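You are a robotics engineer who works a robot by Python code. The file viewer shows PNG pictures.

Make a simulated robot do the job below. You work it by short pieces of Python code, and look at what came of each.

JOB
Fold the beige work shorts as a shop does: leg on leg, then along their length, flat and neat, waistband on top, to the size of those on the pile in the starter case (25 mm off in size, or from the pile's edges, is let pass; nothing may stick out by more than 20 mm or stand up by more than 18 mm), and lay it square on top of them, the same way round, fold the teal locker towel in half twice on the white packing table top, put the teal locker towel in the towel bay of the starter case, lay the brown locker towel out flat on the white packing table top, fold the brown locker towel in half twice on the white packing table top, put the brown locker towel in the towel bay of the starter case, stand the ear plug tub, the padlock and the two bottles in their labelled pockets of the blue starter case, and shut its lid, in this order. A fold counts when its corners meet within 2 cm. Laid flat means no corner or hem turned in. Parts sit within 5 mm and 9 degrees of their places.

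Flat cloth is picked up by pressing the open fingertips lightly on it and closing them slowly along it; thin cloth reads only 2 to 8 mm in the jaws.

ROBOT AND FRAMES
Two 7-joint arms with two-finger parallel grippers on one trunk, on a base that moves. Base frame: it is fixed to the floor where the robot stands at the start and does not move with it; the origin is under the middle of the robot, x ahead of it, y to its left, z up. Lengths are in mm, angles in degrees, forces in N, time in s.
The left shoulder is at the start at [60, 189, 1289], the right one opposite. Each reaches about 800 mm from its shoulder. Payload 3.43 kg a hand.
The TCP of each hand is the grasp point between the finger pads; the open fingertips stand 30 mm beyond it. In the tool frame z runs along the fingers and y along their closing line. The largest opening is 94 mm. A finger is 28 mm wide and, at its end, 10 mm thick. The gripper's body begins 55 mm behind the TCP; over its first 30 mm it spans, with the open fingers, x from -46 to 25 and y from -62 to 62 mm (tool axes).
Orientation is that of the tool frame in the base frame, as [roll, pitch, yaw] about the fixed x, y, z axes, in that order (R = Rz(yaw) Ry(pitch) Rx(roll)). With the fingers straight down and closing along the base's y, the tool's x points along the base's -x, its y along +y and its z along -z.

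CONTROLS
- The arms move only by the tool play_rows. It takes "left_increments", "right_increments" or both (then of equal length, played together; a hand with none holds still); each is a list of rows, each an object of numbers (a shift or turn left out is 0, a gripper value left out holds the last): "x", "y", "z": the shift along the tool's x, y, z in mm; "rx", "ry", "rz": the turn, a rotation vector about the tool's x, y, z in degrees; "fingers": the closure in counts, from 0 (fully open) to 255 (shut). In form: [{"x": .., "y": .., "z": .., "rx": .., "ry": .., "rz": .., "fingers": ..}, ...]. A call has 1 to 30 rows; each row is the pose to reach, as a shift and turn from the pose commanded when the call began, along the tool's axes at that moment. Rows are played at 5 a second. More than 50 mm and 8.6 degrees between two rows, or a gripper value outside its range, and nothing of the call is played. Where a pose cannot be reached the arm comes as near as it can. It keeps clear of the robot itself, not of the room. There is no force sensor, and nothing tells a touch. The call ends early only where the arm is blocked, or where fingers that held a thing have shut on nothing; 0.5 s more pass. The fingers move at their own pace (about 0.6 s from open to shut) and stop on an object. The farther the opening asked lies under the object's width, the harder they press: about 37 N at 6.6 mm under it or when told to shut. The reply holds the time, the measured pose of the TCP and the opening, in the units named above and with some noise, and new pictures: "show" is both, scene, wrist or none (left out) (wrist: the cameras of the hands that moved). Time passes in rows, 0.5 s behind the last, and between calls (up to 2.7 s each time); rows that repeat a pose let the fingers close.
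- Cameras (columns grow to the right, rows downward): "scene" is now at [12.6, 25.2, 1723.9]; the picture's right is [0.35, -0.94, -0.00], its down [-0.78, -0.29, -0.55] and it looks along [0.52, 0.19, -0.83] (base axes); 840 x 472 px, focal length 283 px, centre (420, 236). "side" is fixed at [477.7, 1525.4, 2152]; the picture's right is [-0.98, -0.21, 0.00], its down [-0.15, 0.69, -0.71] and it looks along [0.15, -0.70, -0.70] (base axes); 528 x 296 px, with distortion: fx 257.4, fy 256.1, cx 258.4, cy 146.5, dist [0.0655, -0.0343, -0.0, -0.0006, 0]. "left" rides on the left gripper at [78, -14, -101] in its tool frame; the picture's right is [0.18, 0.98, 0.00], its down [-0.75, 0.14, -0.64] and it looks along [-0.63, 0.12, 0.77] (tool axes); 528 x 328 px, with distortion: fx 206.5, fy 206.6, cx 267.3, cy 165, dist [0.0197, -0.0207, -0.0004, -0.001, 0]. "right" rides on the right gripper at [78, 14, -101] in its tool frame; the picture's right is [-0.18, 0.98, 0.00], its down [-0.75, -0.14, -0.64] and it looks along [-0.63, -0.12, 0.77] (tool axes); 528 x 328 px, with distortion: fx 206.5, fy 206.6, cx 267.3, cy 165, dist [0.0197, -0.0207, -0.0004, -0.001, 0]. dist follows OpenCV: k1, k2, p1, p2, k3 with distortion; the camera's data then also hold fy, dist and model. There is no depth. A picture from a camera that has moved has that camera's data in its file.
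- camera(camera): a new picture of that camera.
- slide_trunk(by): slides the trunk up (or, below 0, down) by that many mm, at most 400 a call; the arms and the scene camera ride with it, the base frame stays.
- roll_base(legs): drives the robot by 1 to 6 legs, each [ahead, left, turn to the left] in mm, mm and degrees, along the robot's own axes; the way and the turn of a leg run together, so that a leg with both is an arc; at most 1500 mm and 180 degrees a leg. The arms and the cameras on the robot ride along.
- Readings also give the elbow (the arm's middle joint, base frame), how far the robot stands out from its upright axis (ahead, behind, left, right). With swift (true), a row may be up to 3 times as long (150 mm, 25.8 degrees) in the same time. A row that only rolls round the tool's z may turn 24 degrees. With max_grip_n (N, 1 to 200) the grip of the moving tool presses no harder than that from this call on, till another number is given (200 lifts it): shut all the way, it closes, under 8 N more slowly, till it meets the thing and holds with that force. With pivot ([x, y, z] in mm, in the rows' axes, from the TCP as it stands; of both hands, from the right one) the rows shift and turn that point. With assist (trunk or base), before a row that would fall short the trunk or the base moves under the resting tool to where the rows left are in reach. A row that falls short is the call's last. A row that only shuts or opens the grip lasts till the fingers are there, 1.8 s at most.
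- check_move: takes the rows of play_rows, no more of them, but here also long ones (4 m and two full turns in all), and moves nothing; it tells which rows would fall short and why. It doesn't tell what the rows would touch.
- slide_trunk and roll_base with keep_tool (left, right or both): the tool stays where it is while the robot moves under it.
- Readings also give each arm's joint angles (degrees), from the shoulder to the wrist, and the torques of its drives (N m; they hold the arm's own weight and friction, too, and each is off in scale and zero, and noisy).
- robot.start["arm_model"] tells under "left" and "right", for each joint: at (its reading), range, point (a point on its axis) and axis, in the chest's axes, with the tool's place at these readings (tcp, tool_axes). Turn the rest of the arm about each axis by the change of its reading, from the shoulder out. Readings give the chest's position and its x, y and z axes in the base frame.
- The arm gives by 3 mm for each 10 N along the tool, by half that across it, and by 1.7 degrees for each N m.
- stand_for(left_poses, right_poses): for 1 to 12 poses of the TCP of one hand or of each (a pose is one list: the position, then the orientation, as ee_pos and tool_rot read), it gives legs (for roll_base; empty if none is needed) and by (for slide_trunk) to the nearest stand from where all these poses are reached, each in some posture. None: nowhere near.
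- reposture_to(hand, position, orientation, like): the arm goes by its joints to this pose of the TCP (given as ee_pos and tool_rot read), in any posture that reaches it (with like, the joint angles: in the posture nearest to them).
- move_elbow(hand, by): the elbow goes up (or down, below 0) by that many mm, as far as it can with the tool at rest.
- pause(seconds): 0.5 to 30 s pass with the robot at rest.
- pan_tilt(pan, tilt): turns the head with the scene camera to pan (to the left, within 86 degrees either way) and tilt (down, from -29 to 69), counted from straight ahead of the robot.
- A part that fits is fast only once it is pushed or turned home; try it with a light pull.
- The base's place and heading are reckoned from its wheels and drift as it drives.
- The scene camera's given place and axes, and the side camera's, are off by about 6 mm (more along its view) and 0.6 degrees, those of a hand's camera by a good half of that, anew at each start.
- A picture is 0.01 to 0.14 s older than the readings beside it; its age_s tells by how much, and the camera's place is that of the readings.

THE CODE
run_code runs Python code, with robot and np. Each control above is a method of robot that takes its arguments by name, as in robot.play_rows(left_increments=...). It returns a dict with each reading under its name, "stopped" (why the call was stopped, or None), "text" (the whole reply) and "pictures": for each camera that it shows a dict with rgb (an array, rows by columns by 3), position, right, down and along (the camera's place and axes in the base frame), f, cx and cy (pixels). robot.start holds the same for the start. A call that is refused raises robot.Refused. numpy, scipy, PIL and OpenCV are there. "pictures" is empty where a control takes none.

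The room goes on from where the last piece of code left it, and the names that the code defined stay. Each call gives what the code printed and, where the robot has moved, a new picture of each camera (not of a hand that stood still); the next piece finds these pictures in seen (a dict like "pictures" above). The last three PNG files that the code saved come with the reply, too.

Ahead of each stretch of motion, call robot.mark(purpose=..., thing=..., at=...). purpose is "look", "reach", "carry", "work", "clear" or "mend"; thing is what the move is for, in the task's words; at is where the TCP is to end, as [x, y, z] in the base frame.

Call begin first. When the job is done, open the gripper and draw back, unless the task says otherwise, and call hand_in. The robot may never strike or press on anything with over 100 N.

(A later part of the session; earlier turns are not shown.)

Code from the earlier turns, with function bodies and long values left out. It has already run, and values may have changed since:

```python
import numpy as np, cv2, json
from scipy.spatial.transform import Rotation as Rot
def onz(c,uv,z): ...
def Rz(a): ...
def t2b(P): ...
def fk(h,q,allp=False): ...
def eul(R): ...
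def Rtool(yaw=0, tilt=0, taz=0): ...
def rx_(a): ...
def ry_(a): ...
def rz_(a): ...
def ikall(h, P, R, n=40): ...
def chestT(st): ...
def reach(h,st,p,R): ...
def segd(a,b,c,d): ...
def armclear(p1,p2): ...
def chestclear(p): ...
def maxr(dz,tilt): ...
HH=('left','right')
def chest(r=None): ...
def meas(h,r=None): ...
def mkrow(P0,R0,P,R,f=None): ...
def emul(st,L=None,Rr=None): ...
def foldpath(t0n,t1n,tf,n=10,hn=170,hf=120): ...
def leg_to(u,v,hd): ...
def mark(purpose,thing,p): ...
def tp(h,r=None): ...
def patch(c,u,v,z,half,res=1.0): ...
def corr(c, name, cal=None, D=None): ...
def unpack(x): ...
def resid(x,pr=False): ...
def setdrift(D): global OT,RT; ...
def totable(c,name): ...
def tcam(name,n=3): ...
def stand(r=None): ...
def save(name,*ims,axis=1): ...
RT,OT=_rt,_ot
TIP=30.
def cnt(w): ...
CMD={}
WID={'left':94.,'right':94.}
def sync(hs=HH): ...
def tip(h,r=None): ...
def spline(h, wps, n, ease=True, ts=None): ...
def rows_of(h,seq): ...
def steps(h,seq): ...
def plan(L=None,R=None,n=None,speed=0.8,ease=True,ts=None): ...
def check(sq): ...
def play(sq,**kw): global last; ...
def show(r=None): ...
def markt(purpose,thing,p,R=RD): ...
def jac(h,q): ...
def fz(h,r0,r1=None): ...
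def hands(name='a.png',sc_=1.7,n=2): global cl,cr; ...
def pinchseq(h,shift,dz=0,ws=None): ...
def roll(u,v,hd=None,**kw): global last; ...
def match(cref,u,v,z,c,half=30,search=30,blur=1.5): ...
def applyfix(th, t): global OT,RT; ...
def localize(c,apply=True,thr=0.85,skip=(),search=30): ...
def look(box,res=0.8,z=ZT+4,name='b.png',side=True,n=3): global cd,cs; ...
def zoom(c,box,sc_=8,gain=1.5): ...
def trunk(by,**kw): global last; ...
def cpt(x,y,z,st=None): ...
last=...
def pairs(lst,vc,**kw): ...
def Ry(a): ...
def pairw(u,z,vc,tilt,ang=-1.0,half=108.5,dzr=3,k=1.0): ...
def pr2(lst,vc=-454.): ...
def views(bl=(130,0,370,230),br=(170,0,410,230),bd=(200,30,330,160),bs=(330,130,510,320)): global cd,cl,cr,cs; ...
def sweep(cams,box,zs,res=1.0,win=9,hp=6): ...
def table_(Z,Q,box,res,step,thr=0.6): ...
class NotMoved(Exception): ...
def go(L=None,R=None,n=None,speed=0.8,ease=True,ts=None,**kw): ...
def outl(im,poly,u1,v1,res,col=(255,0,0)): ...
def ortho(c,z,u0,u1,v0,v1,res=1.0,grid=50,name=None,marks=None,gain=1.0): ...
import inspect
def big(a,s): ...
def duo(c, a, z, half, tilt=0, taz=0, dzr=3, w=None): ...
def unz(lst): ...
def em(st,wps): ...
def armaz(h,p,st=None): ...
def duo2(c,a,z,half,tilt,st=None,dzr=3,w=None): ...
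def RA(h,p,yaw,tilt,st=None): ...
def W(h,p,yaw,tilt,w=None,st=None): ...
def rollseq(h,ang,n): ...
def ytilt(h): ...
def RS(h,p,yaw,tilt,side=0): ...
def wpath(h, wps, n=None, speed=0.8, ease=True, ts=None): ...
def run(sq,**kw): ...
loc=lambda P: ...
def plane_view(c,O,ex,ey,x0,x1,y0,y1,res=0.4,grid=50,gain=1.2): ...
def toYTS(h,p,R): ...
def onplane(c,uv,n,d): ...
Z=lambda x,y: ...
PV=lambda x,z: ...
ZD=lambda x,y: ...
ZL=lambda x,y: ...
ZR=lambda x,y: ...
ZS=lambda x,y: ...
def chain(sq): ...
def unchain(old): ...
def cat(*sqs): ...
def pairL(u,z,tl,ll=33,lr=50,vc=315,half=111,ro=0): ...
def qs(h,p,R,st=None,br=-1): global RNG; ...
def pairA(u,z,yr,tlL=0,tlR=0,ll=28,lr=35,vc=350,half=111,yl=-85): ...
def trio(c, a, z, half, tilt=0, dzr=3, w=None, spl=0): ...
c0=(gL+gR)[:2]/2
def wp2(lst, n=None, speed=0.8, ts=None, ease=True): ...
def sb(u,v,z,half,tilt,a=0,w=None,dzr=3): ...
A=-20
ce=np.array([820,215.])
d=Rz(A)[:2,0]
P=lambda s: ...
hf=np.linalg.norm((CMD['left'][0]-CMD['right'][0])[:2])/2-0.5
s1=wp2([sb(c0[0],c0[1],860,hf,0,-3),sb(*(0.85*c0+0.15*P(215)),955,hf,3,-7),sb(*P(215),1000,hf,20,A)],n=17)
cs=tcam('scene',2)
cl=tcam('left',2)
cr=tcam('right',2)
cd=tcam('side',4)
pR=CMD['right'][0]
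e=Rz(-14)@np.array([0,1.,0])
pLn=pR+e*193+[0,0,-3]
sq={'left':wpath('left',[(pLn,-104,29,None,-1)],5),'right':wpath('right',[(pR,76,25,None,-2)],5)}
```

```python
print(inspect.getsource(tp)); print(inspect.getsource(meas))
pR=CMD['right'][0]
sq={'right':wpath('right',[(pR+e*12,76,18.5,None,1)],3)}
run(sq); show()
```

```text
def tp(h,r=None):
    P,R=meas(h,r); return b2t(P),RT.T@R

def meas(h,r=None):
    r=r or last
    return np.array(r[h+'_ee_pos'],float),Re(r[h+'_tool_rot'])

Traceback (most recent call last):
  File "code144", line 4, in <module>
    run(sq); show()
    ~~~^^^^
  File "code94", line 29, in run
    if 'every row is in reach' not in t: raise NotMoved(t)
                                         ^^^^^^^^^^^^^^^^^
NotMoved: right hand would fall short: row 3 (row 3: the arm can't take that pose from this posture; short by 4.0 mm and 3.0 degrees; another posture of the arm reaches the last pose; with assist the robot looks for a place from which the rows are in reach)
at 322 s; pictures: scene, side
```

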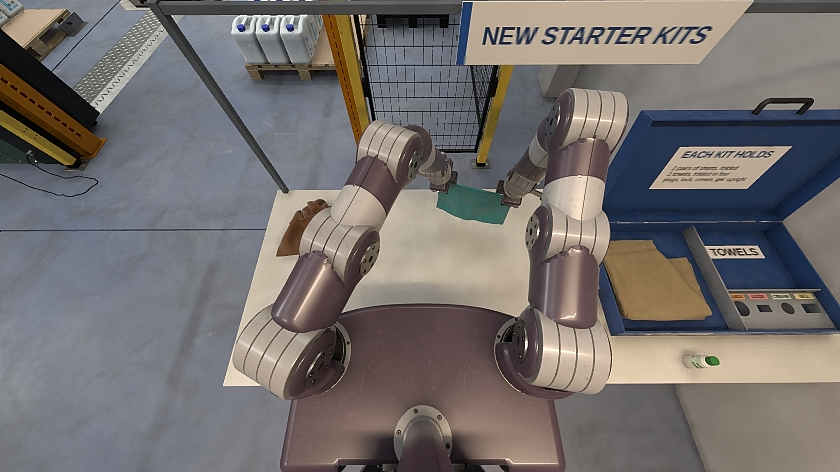

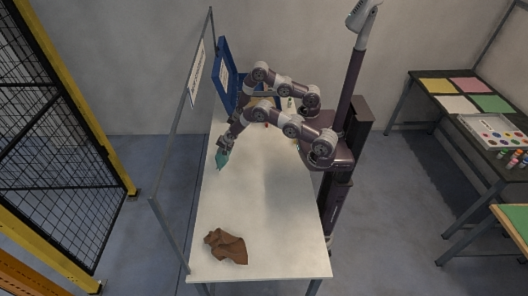

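```python
def tipq(h,q):
    P,R=fk(h,np.array(q,float)); Rs,o=chestT(stand()); return Rs@(P+R[:,2]*TIP)+o,Rs@R
def iks(h,p,R):
    Rs,o=chestT(stand()); return [s[0] for s in ikall(h,Rs.T@(np.array(p)-R[:,2]*TIP-o),Rs.T@R,120)]
qL=np.array(last['left_joint angles']); qR=np.array(last['right_joint angles'])
print(tipq('left',qL)[0],tip('left'),tipq('right',qR)[0],tip('right'))
def stray(h,q0,q1,other):
    off=tip(h)-tipq(h,q0)[0]
    return [int(np.linalg.norm(tipq(h,q0+(q1-q0)*s)[0]+off-other)) for s in np.linspace(0,1,11)]
q1=qL.copy(); q1[4:]=[qL[4]+180,-qL[5],qL[6]-180]; print('L',stray('left',qL,q1,tip('right')))
q1=qR.copy(); q1[4:]=[qR[4]+180,-qR[5],qR[6]-180]; print('R',stray('right',qR,q1,tip('left')))
for sd in (0,-0.3):
  for tl in (18.5,17):
    print(sd,tl,check({'right':wpath('right',[(pR+e*10,76,tl,None,sd)],3)})[:120])
```

```text
[1030.7  250.4 1001. ] [1034.8  247.6  997.2] [ 981.4   57.8 1003.2] [ 986.4   55.2 1000.6]
L [198, 194, 193, 194, 197, 200, 203, 205, 205, 203, 198]
R [198, 204, 205, 203, 197, 190, 184, 180, 181, 187, 198]
0 18.5 every row is in reach
0 17 right hand would fall short: row 2 (row 2: the arm can't take that pose from this posture; short by 3.0 mm and 3.0 degre
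-0.3 18.5 every row is in reach
-0.3 17 right hand would fall short: row 2 (row 2: the arm can't take that pose from this posture; short by 3.0 mm and 3.0 degre
at 322 s; pictures: scene, side
```

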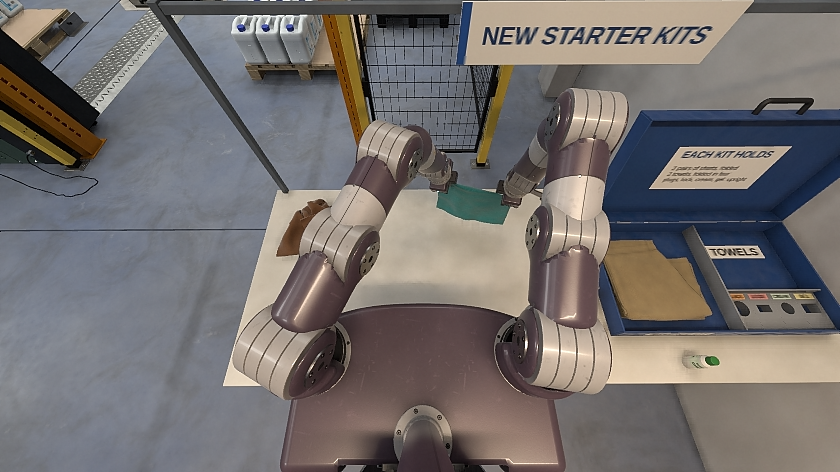

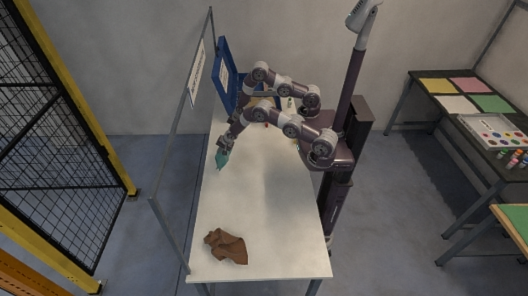

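```python
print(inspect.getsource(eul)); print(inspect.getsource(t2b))
def repost(h,p,R,like):
    global last
    Pb=t2b(np.array(p,float)-R[:,2]*TIP); Rb=RT@R
    o=Rot.from_matrix(Rb).as_euler('xyz',degrees=True)
    last=robot.reposture_to(hand=h,position=[float(x) for x in Pb],orientation=[float(x) for x in o],like=[float(x) for x in like]); sync([h])
    if last['stopped']: print('STOPPED',last['stopped'])
P_,R_m=tp('right'); print(t2b(P_),last['right_ee_pos'],Rot.from_matrix(RT@R_m).as_euler('xyz',degrees=True),last['right_tool_rot'])
q1=qR.copy(); q1[4:]=[qR[4]+180,-qR[5],qR[6]-180]
markt('mend','teal locker towel',tip('right')+e*14,R_m)
repost('right',tip('right')+e*14,R_m,q1); show()
q1=qL.copy(); q1[4:]=[qL[4]+180,-qL[5],qL[6]-180]
repost('left',tip('left'),tp('left')[1],q1); show()
```

```text
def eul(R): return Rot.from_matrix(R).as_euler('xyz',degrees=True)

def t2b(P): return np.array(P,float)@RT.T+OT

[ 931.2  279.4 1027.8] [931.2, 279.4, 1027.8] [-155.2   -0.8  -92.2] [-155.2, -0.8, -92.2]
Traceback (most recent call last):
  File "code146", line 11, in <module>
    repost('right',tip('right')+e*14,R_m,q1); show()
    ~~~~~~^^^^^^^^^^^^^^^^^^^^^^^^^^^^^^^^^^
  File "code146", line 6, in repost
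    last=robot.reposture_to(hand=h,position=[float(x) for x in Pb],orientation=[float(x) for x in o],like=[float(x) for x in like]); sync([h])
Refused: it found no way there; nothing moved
at 322 s; pictures: scene, side
```

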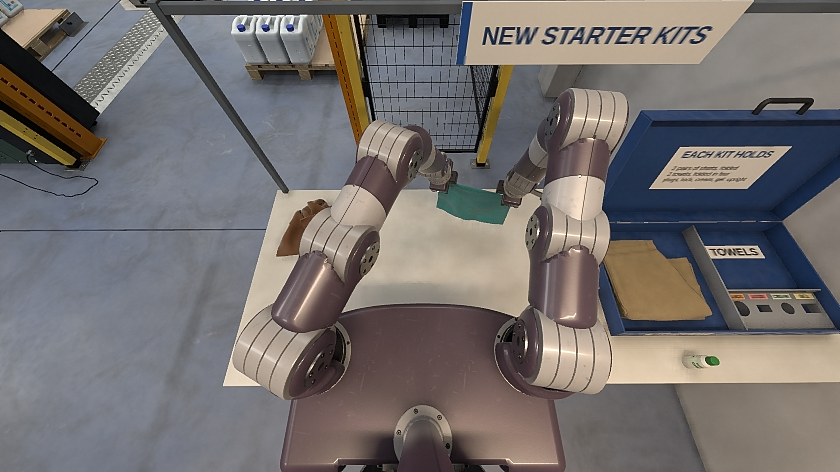

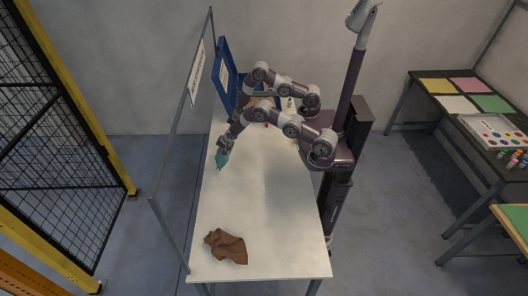

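```python
sync(); pR=CMD['right'][0]; pL=CMD['left'][0]
pR2=pR+e*4
sq={'right':wpath('right',[(pR2,76,22,None,-8),(pR2,76,14,None,-8),(pR2,76,8,None,-4),(pR2,76,7,None,0)],12,ease=False),
    'left':wpath('left',[(pL,-104,29,None,-7),(pL,-104,33,None,-9),(pL,-104,38,None,-6),(pL,-104,40,None,-2)],12,ease=False)}
markt('mend','teal locker towel',pR2,sq['right'][-1][1])
run(sq); show()
```

```text
t 326.1 stop None stand [ 431.3  331.6    0.1 1328.4]
  left tip [1034.9  248.9  997.4] err [0.1 1.3 0.2] z [0.56, -0.32, -0.77] w 4.4 q [-25.5, 47.1, 51.3, 46.2, -30.3, -5.3, -47.5] tq [-0.98, -15.27, -13.6, -3.53, 0.04, -0.66, 0.07]
  right tip [ 986.8   61.  1000.3] err [-0.6  1.9 -0.2] z [0.12, -0.02, -0.99] w 4.4 q [9.2, 69.4, -14.7, 93.8, -0.2, 24.1, -85.0] tq [-0.99, -15.35, -7.09, -4.94, -0.12, 0.13, 0.0]
at 326 s; pictures: scene, right, left, side
```

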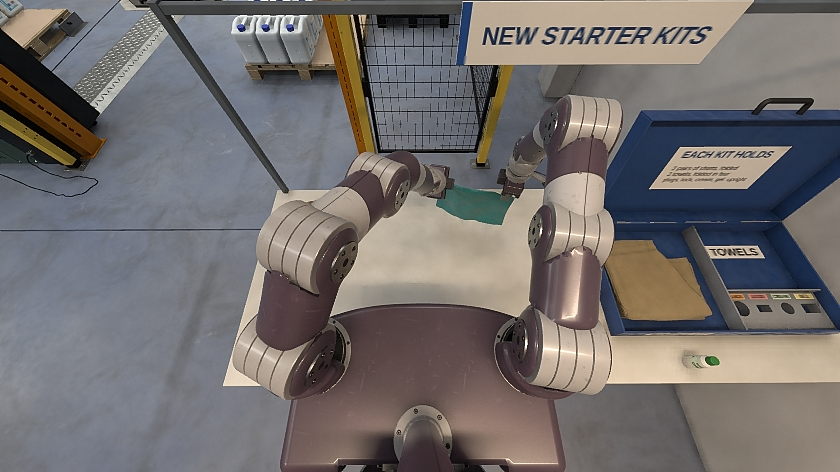

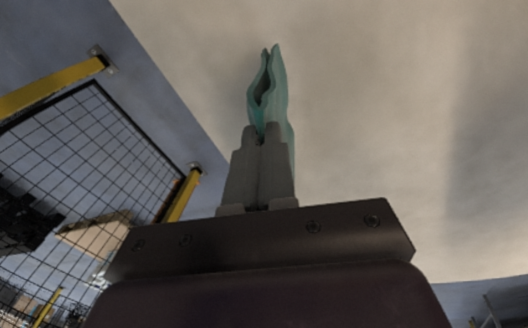

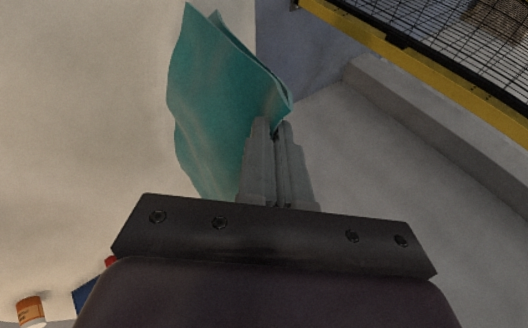

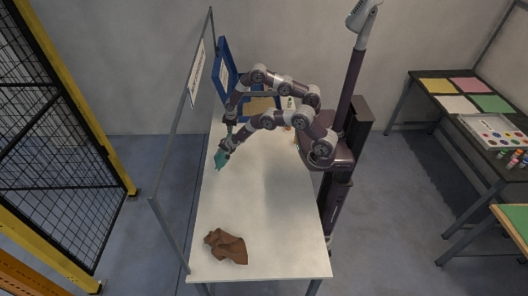

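```python
hf=96.5; A=-19; ce=np.array([815,218.]); d=Rz(A)[:2,0]; P=lambda s:ce+d*s
lst=[sb(*P(190),962,hf,26,-16),sb(*P(138),910,hf,35,-18),sb(*P(65),848,hf,46,A),sb(*P(0),819,hf,52,A)]
for i,tl in enumerate((40,42,47,52)): l_,r_=lst[i]; lst[i]=((l_[0],l_[1],tl,None),(r_[0],r_[1],(17,31,45,52)[i],None))
s2=wp2(lst,n=17); print([steps(h,s2[h]) for h in HH])
markt('work','teal locker towel',s2['left'][-1][0],s2['left'][-1][1])
run(s2); show()
look((720,1080,0,400),0.55); hands()
```

```text
[np.float64(0.4286837918583178), np.float64(0.5028922944741099)]
t 330.4 stop None stand [ 431.3  331.6    0.1 1324.7]
  left tip [846.2 310.6 820. ] err [-0.2  1.4  1. ] z [0.68, -0.4, -0.61] w 4.1 q [-30.8, 65.6, 84.4, 30.7, 0.5, -52.9, -78.5] tq [0.16, -10.76, -4.36, -0.9, 0.06, -1.05, -0.03]
  right tip [783.1 128.5 822. ] err [-0.5  1.8 -0. ] z [0.79, -0.04, -0.61] w 4.4 q [1.9, 96.2, 29.7, 97.7, 0.8, -95.7, -73.4] tq [-0.92, -9.64, -1.4, 1.12, -0.16, -1.04, -0.03]
at 331 s; pictures: scene, right, left, side, b.png, a.png
```

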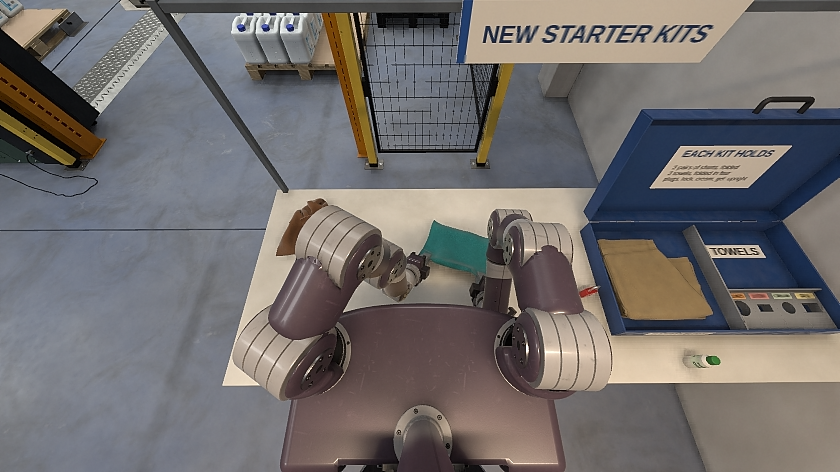

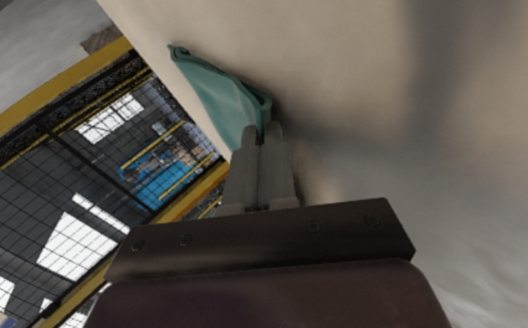

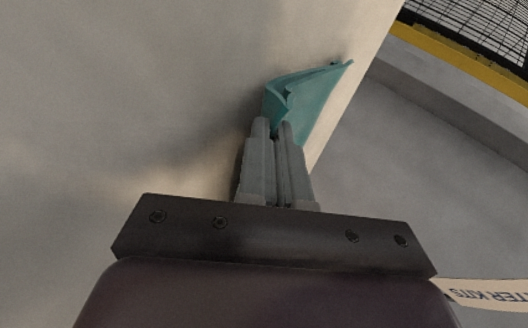

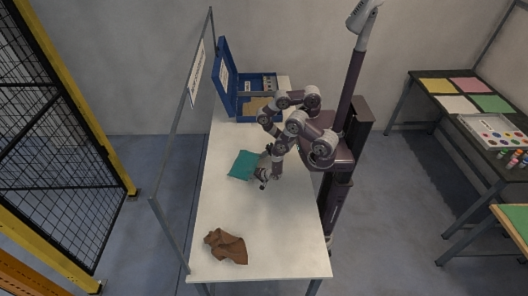

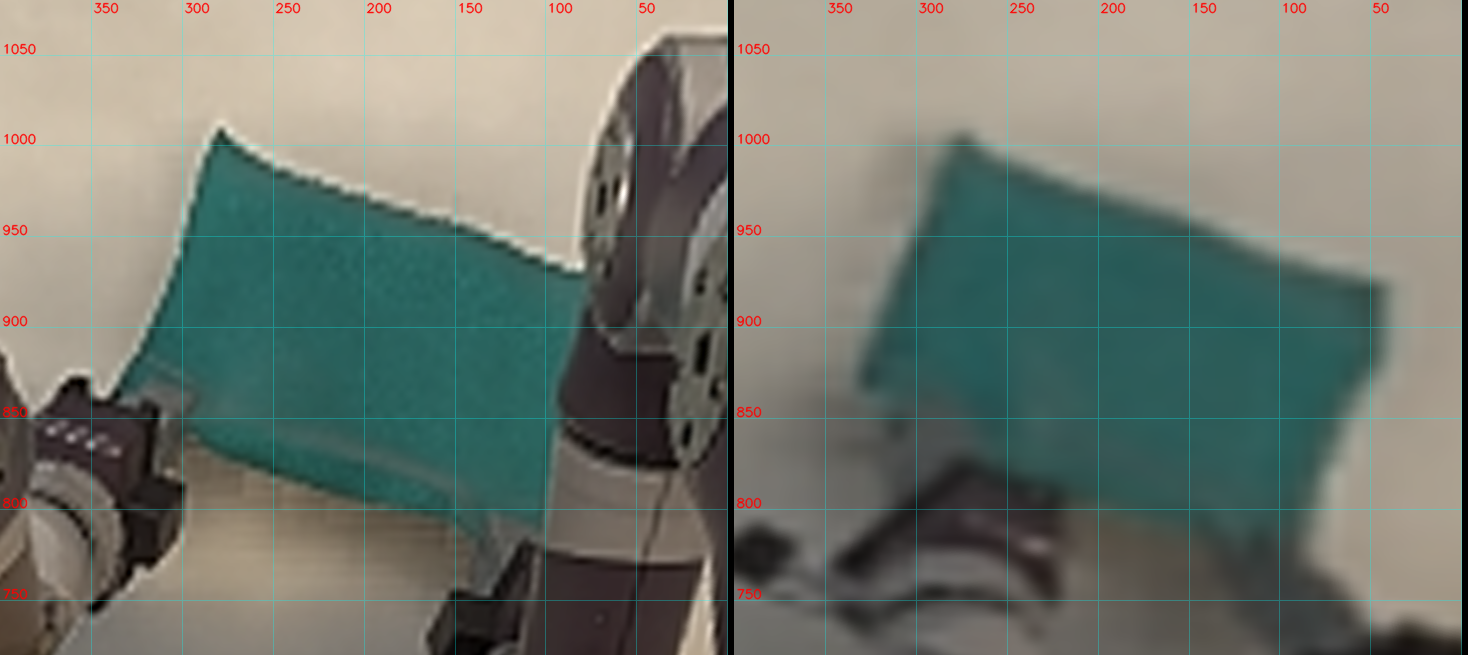

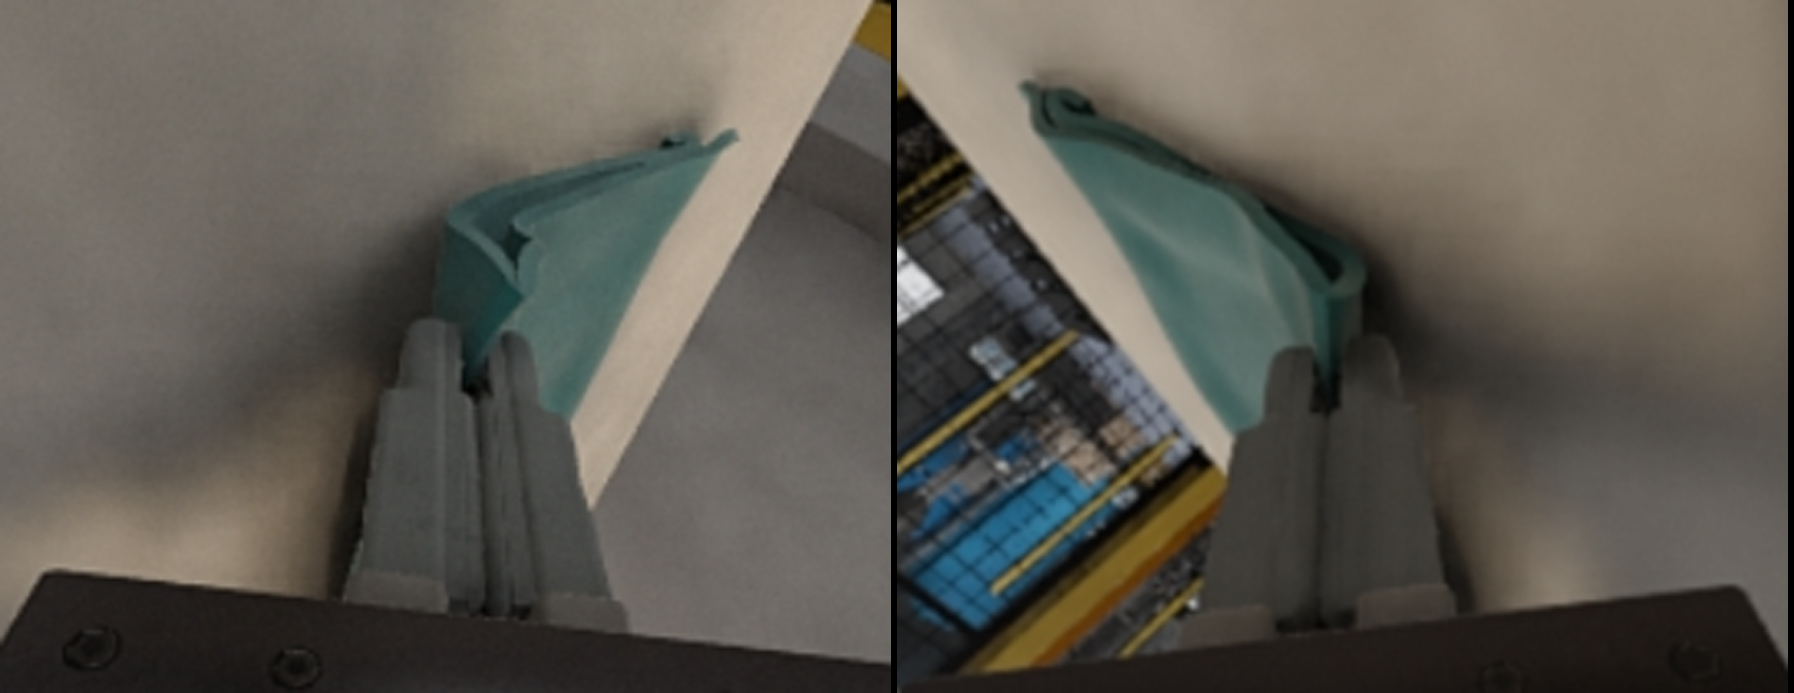

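```python
cl=tcam('left',6); cr=tcam('right',6); cd=tcam('side',8)
save('a.png',zoom(cl,(300,45,365,90),14,1.7),zoom(cr,(158,32,223,77),14,1.7))
save('b.png',zoom(cd,(218,142,268,188),18,1.4))
print(onz(cl,(353,60),803),onz(cl,(337,62),801),onz(cr,(167,45),806),onz(cr,(188,51),803),onz(cr,(176,48),803))
```

```text
[1032.7  260.5  803. ] [985.5 281.7 801. ] [939.7  41.1 806. ] [894.1  57.9 803. ] [926.   48.7 803. ]
at 331 s; pictures: a.png, b.png
```

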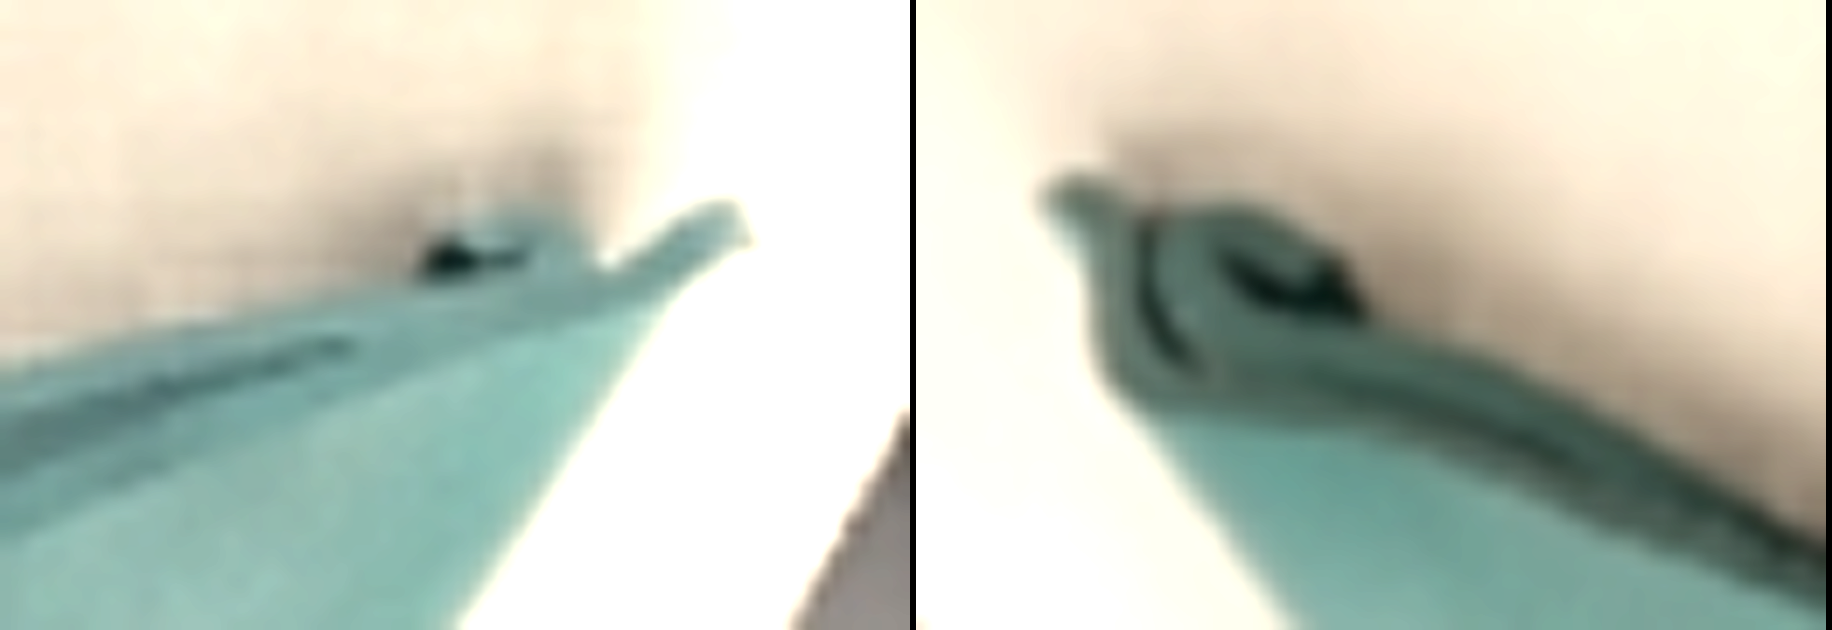

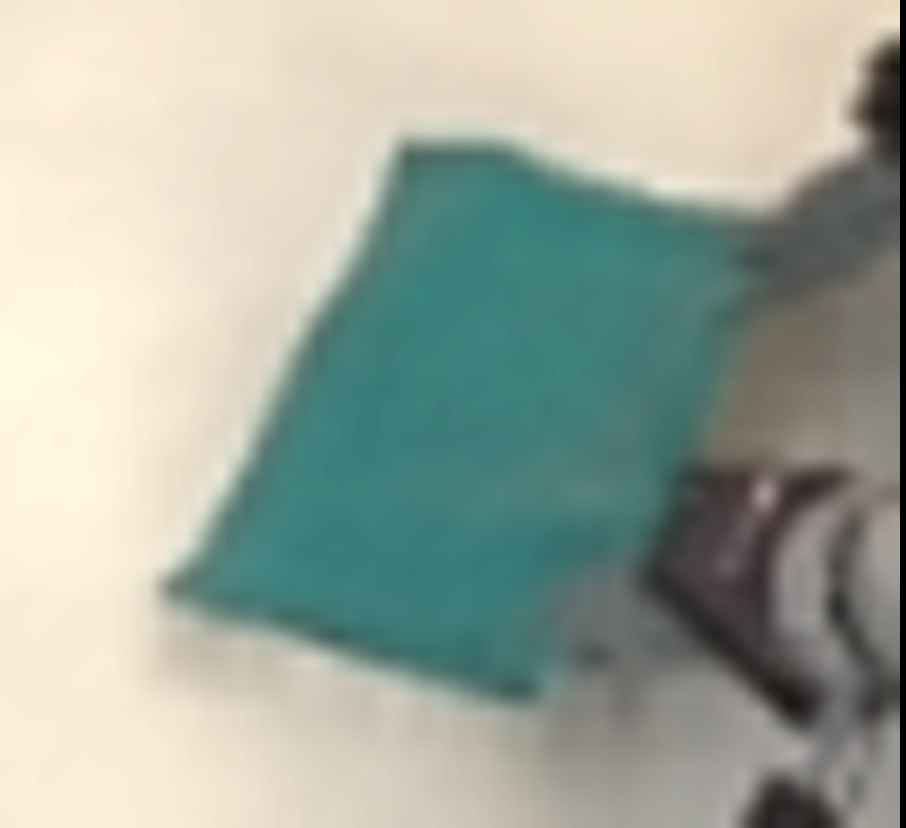

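```python
st=stand(); markt('mend','teal locker towel',tip('left')-np.r_[d,0]*110,CMD['left'][1])
roll(st[0]-110*d[0],st[1]-110*d[1],0.1); cs=localize(tcam('scene',4)); sync(); show()
cl=tcam('left',5); cr=tcam('right',5)
save('a.png',zoom(cl,(290,40,365,95),12,1.7),zoom(cr,(155,28,230,83),12,1.7))
```

```text
fix deg -0.21 [5.1 3.1] [('towL 0.90', [-0.1, -0.8]), ('towR 0.98', [0.1, 0.8])]
t 331.9 stop None stand [ 336.2  371.5   -0.2 1324.8]
  left tip [750.4 348.4 818.6] err [0. 0. 0.] z [0.68, -0.4, -0.62] w 4.1 q [-30.6, 65.6, 84.4, 30.7, 0.3, -52.8, -78.5] tq [-0.8, -10.26, -4.32, -1.02, -0.01, -0.9, -0.02]
  right tip [686.9 166.1 820.7] err [0. 0. 0.] z [0.79, -0.04, -0.62] w 4.4 q [1.8, 96.1, 29.6, 97.7, 0.9, -95.6, -73.3] tq [-0.62, -8.93, -1.7, 0.96, -0.17, -1.09, -0.05]
at 332 s; pictures: scene, right, left, side, a.png
```

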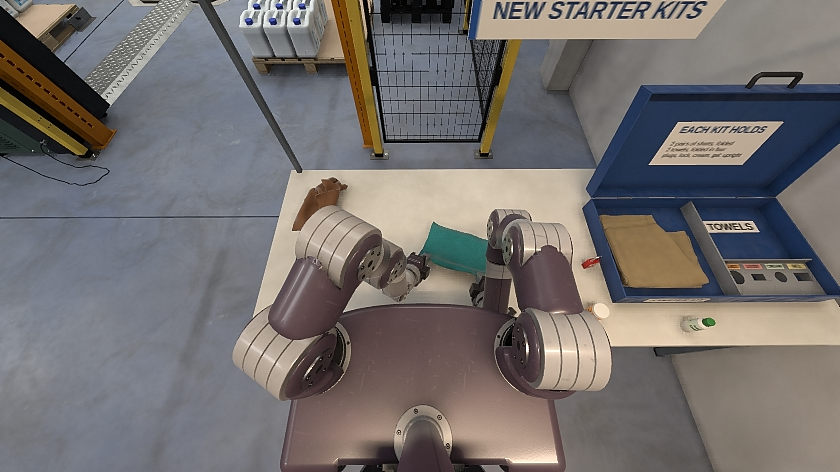

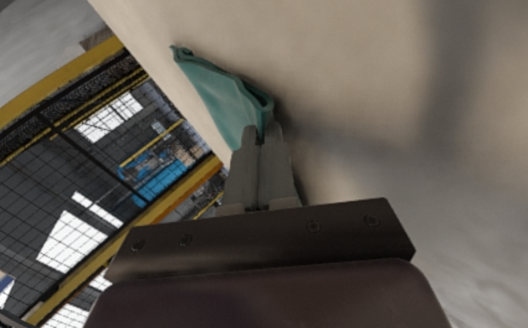

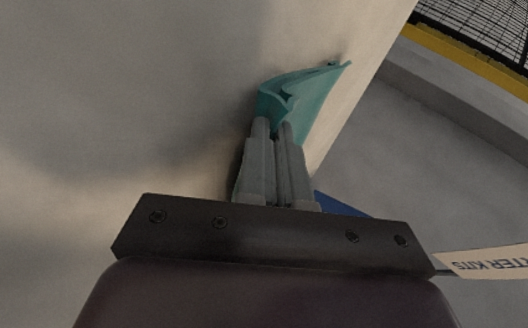

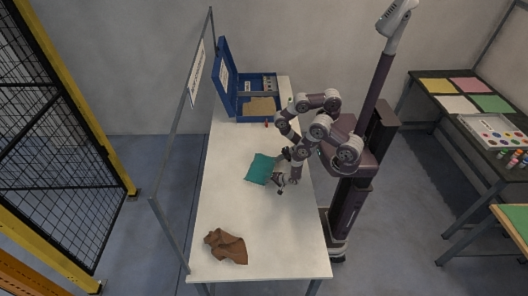

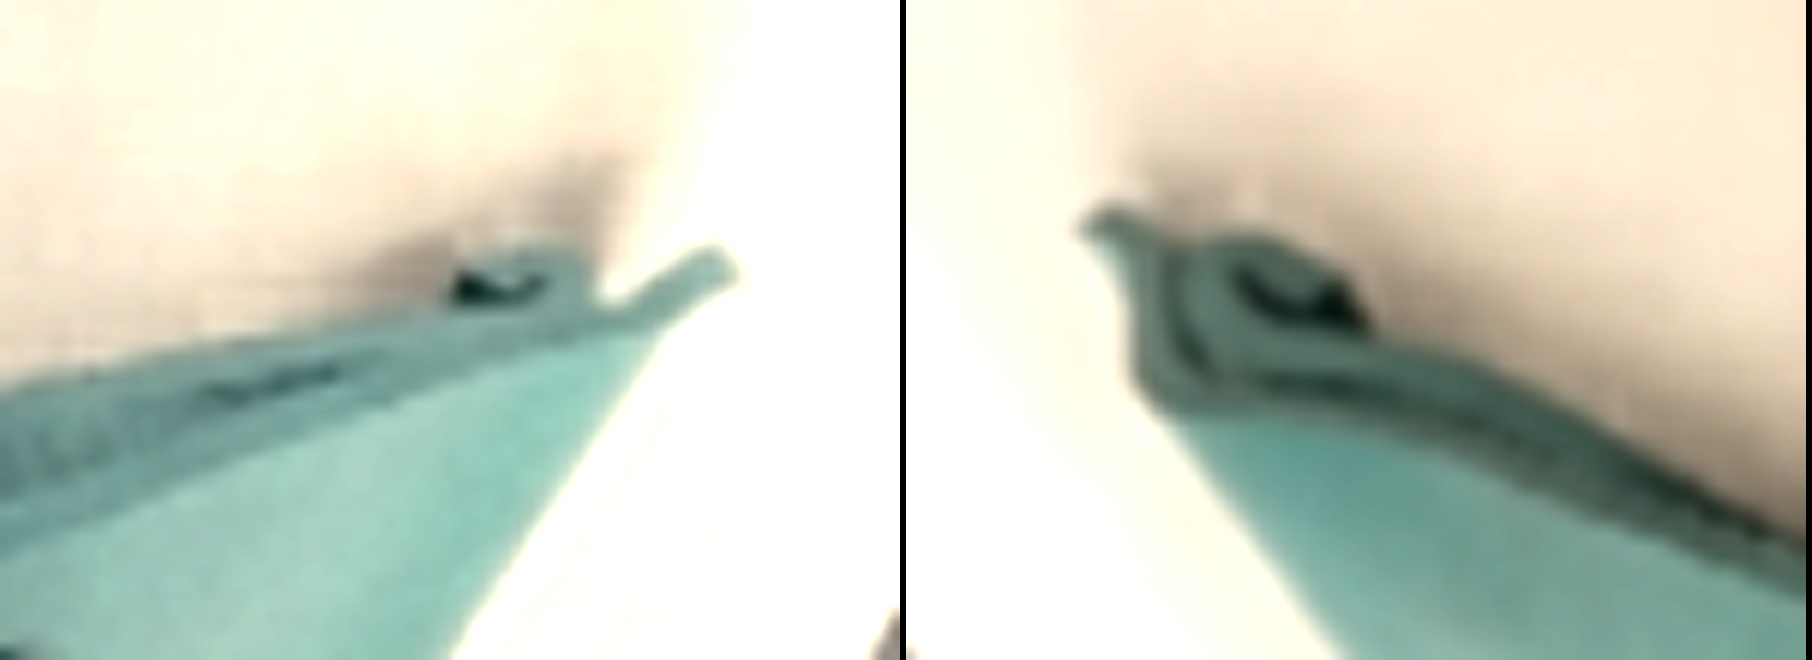

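```python
cL,cR=CMD['left'][0],CMD['right'][0]; cm=(cL+cR)/2; print(cm,np.linalg.norm((cL-cR)[:2]),ytilt('left'),ytilt('right'))
hf=96.3; vc=stand()[1]
lst=[sb(cm[0]+5,cm[1]+5,875,hf,36,-17),sb(cm[0]-10,cm[1]+40,955,hf,12,-11),sb(660,vc-20,1010,hf,-8,-2)]
s1=wp2(lst,speed=0.6); print(len(s1['left']),check(s1))
o=chain(s1)
for cz in (1324,1240):
  print(cz,emul([230,vc,0,cz],*[[(np.array(w[0])-Rtool(w[1],-w[2],180+az)[:,2]*TIP,Rtool(w[1],-w[2],180+az)) for w in ws] for ws,az in zip(unz([sb(554,vc,1010,hf,-8),sb(480,vc,950,hf,-20),sb(422,vc,900,hf,-25),sb(500,vc,880,hf,-25),sb(600,vc,840,hf,-25),sb(655,vc,815,hf,-25)]),(-12,12))])['text'][:600])
unchain(o)
```

```text
[718.6 257.3 819.6] 193.03910959602467 (np.float64(-108.9947115719652), np.float64(51.87533335346956), np.float64(0.12084598722022895)) (np.float64(70.8267962842249), np.float64(51.916571852043546), np.float64(0.05168402580360062))
16 every row is in reach
1324 left hand would fall short: row 1, 2, 3, 4, 5, 6 (row 1: the arm can't take that pose from this posture; short by 27.0 mm and 7.0 degrees; another posture of the arm reaches the last pose; with assist the robot looks for a place from which the rows are in reach)
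right hand would fall short: row 3 (row 3: the arm would meet the other arm; short by 28.0 mm and 2.0 degrees; another posture of the arm reaches the last pose; with assist the robot looks for a place from which the rows are in reach)
1240 left hand would fall short: row 1, 2, 3, 4, 5, 6 (row 1: the arm can't take that pose from this posture; short by 64.0 mm and 13.0 degrees; another posture of the arm reaches the last pose; with assist the robot looks for a place from which the rows are in reach)
right hand would fall short: row 1, 2, 3, 4, 5, 6 (row 1: joint 4 at its end (1 is at the shoulder); short by 54.0 mm and 11.0 degrees; another posture of the arm reaches the last pose; with assist the robot looks for a place from which the rows are in reach)
at 332 s; pictures: scene, side
```

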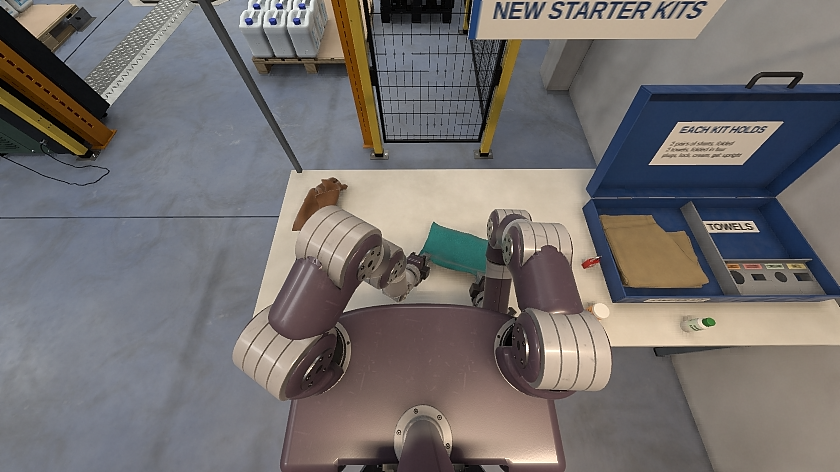

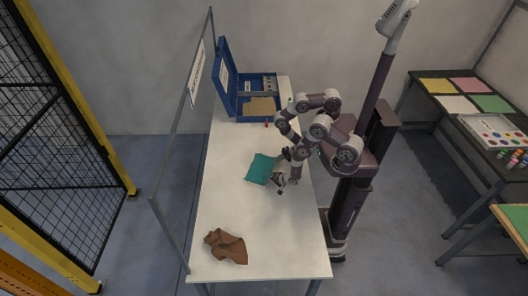

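```python
markt('mend','teal locker towel',s1['left'][-1][0],s1['left'][-1][1])
run(s1); show()
cl=tcam('left',2); cr=tcam('right',2)
save('a.png',zoom(cl,(210,10,330,150),6,1.7),zoom(cr,(210,10,330,150),6,1.7))
```

```text
t 336.5 stop None stand [ 335.9  371.5   -0.2 1328.6]
  left tip [ 659.8  448.6 1010.2] err [-3.5  0.9  0.2] z [-0.12, 0.05, -0.99] w 4.1 q [-22.4, 8.9, 69.8, 79.9, 0.1, 29.0, -69.6] tq [-0.44, -9.24, -10.49, -1.61, 0.05, 0.26, 0.15]
  right tip [ 654.1  255.9 1013.7] err [-2.6  0.7  0.7] z [-0.13, -0.04, -0.99] w 4.1 q [-16.1, 45.9, 3.7, 128.1, -0.3, 10.1, -71.6] tq [-1.39, -11.14, -4.74, -1.3, -0.22, 0.34, 0.0]
at 337 s; pictures: scene, right, left, side, a.png
```

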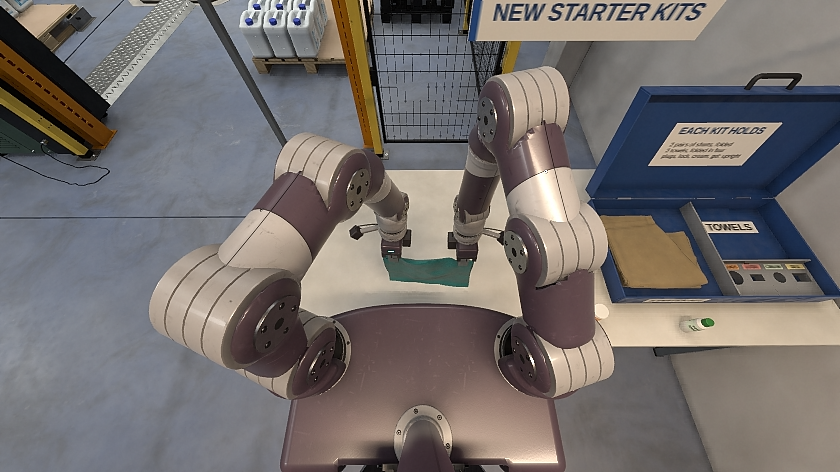

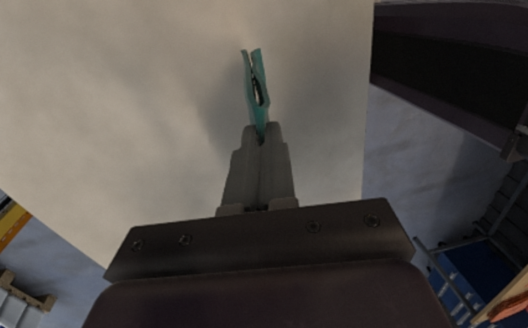

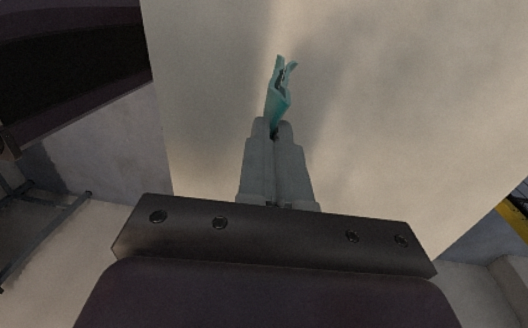

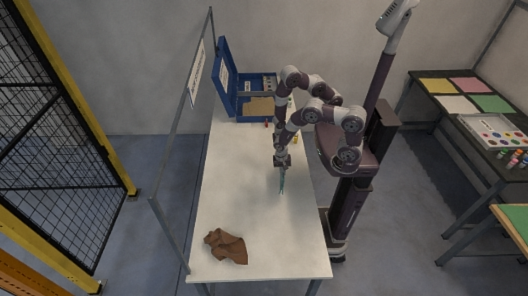

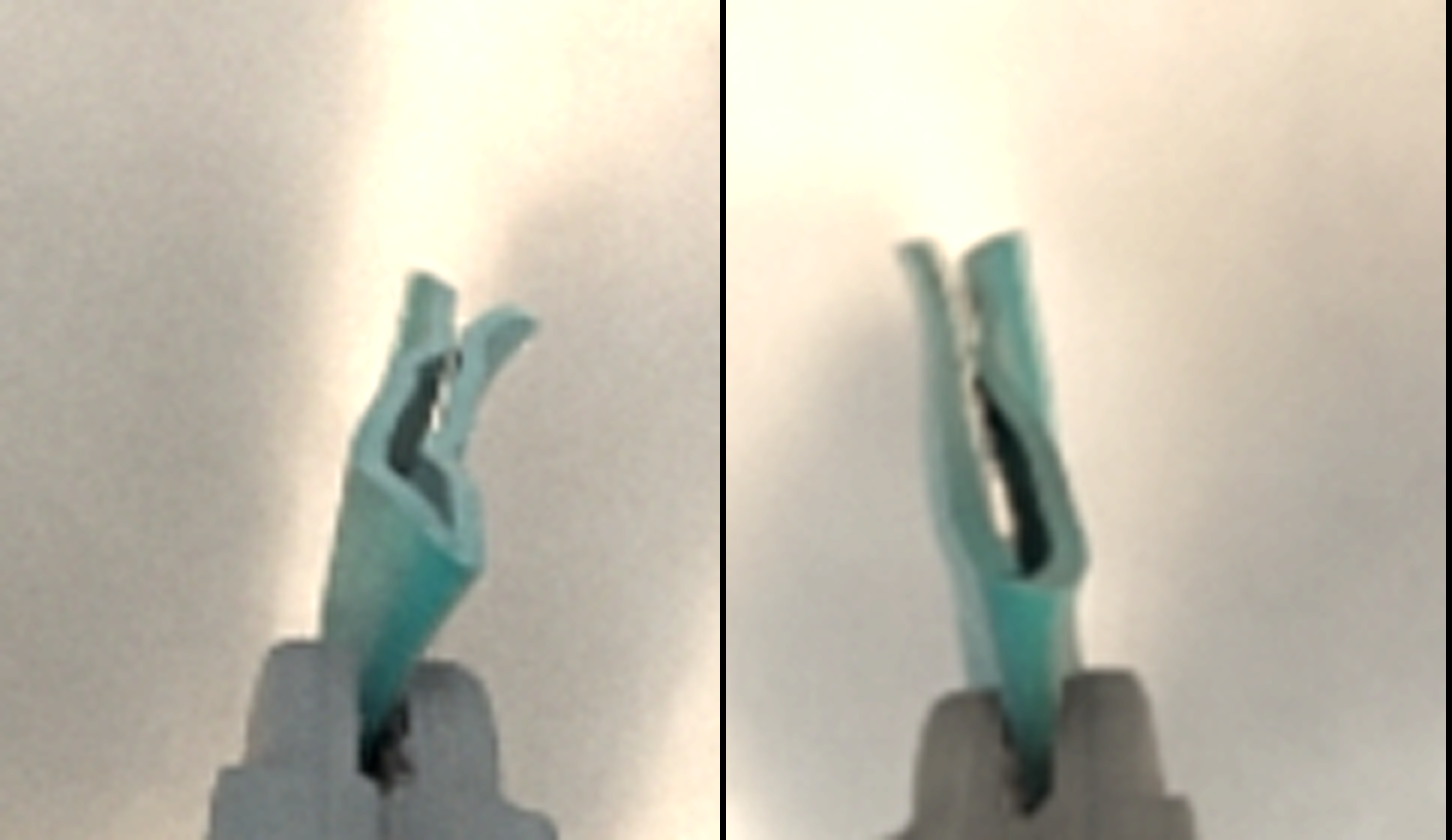

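```python
def sbR(u,v,z,half,tilt,a=0,w=None,dzr=3,spl=0):
    e=Rz(a)@np.array([0,1.,0]); c=np.array([u,v,z],float)
    Rt=lambda y,s:Rz(a)@Ry(-tilt)@Rtool(y,abs(s),-90 if s*y<0 else 90) if s else Rz(a)@Ry(-tilt)@Rtool(y)
    return (c+e*half,Rt(-90,spl),w),(c-e*half+[0,0,dzr],Rt(90,spl),w)
def emq(st,lst,n=28):
    # dry run for another stand, from the present posture
    Rs,o=chestT(st); R1,o1=chestT(stand()); f=lambda w:(R1@(Rs.T@(w[0]-o))+o1,R1@Rs.T@w[1],w[2])
    L,R_=unz(lst); return check(plan([f(w) for w in L],[f(w) for w in R_],n=n))
print(np.round(sbR(0,0,0,96,20,spl=10)[0][1][:,2],2),np.round(sbR(0,0,0,96,20,spl=10)[1][1][:,2],2))
vc=stand()[1]-19
for ub,cz in ((215,1328),(190,1328),(215,1260)):
  for tl in (-20,-28):
    print(ub,cz,tl,emq([ub,stand()[1],0,cz],[sbR(455,vc,985,hf,-14),sbR(418,vc,915,hf,-18),sbR(470,vc,880,hf,-20),sbR(570,vc,850,hf,tl),sbR(660,vc,814,hf,tl)])[:420])
```

```text
[ 0.3 -0.2 -0.9] [ 0.3  0.2 -0.9]
215 1328 -20 every row is in reach
215 1328 -28 left hand would fall short: row 25, 26, 27, 28 (row 25: joint 6 at its end (1 is at the shoulder); short by 10.0 mm and 0.0 degrees; no clear posture reaches the last pose from here; it does with the base 100.0 mm ahead and 0.0 to the left; it does with the tool turned by [3.0, -15.0, 0.0] degrees about the base axes; with assist the robot looks for a place from which the rows are in reach)
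right hand would fall shor
190 1328 -20 left hand would fall short: row 28 (row 28: joint 6 at its end (1 is at the shoulder); short by 7.0 mm and 0.0 degrees; the last pose is in reach with the trunk moved by -100.0 mm; with assist the robot looks for a place from which the rows are in reach)
190 1328 -28 left hand would fall short: row 23, 24, 25, 26, 27, 28 (row 23: joint 6 at its end (1 is at the shoulder); short by 11.0 mm and 0.0 degrees; no clear posture reaches the last pose from here; it does with the base 100.0 mm ahead and 0.0 to the left; it does with the tool turned by [6.0, -29.0, 0.0] degrees about the base axes; with assist the robot looks for a place from which the rows are in reach)
right hand would f
215 1260 -20 every row is in reach
215 1260 -28 left hand would fall short: row 26, 27, 28 (row 26: joint 6 at its end (1 is at the shoulder); short by 13.0 mm and 0.0 degrees; no clear posture reaches the last pose from here; it does with the base 100.0 mm ahead and 0.0 to the left; it does with the tool turned by [11.0, -8.0, -5.0] degrees about the base axes; with assist the robot looks for a place from which the rows are in reach)
right hand would fall short:
at 337 s; pictures: scene, side
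```

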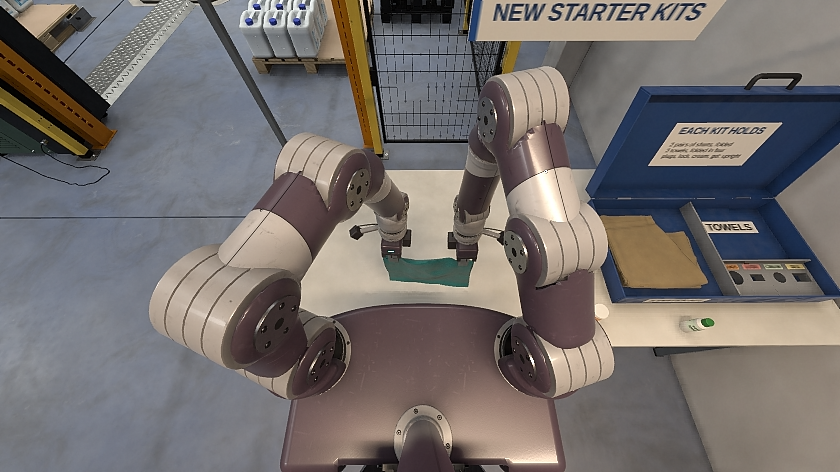

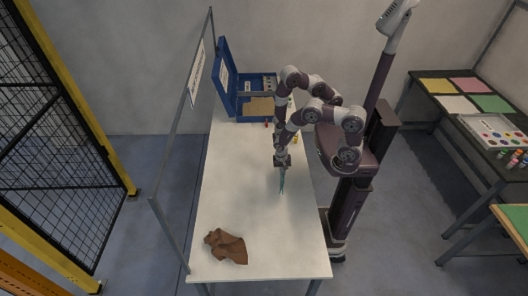

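```python
markt('work','teal locker towel',[660,vc+hf,814])
roll(215,stand()[1],0); cs=localize(tcam('scene',4)); sync(); print(stand(),tip('left'),tip('right'))
vc=(tip('left')[1]+tip('right')[1])/2
L,R_=unz([sbR(455,vc,1000,hf,-14),sbR(416,vc,972,hf,-17),sbR(420,vc,905,hf,-19),sbR(480,vc,872,hf,-20),sbR(575,vc,846,hf,-20),sbR(658,vc,813,hf,-20)])
go(L,R_,n=24); show()
look((420,780,150,550),0.55); hands()
```

```text
fix deg -0.05 [ 1.2 -1.7] [('towL 0.89', [-0.0, -0.6]), ('towR 0.97', [0.0, 0.6])]
[ 208.5  370.7   -0.2 1328.8] [ 534.4  448.  1011.1] [ 528.4  255.3 1014.5]
t 345.2 stop None stand [ 208.6  370.8   -0.2 1328.8]
  left tip [659.7 447.9 812.3] err [ 1.7 -0.1 -0.7] z [-0.35, -0.0, -0.94] w 4.1 q [-13.1, 92.8, 17.3, 34.2, 5.7, 55.3, -81.1] tq [-0.82, -16.08, -10.27, -2.77, 0.12, 0.29, 0.06]
  right tip [660.1 255.7 815. ] err [ 2.1  0.4 -1. ] z [-0.35, -0.0, -0.94] w 4.1 q [-9.2, 98.1, -1.6, 53.8, 4.1, 49.8, -84.0] tq [-0.95, -15.38, -6.65, -3.57, -0.11, 0.63, 0.02]
at 345 s; pictures: scene, right, left, side, b.png, a.png
```

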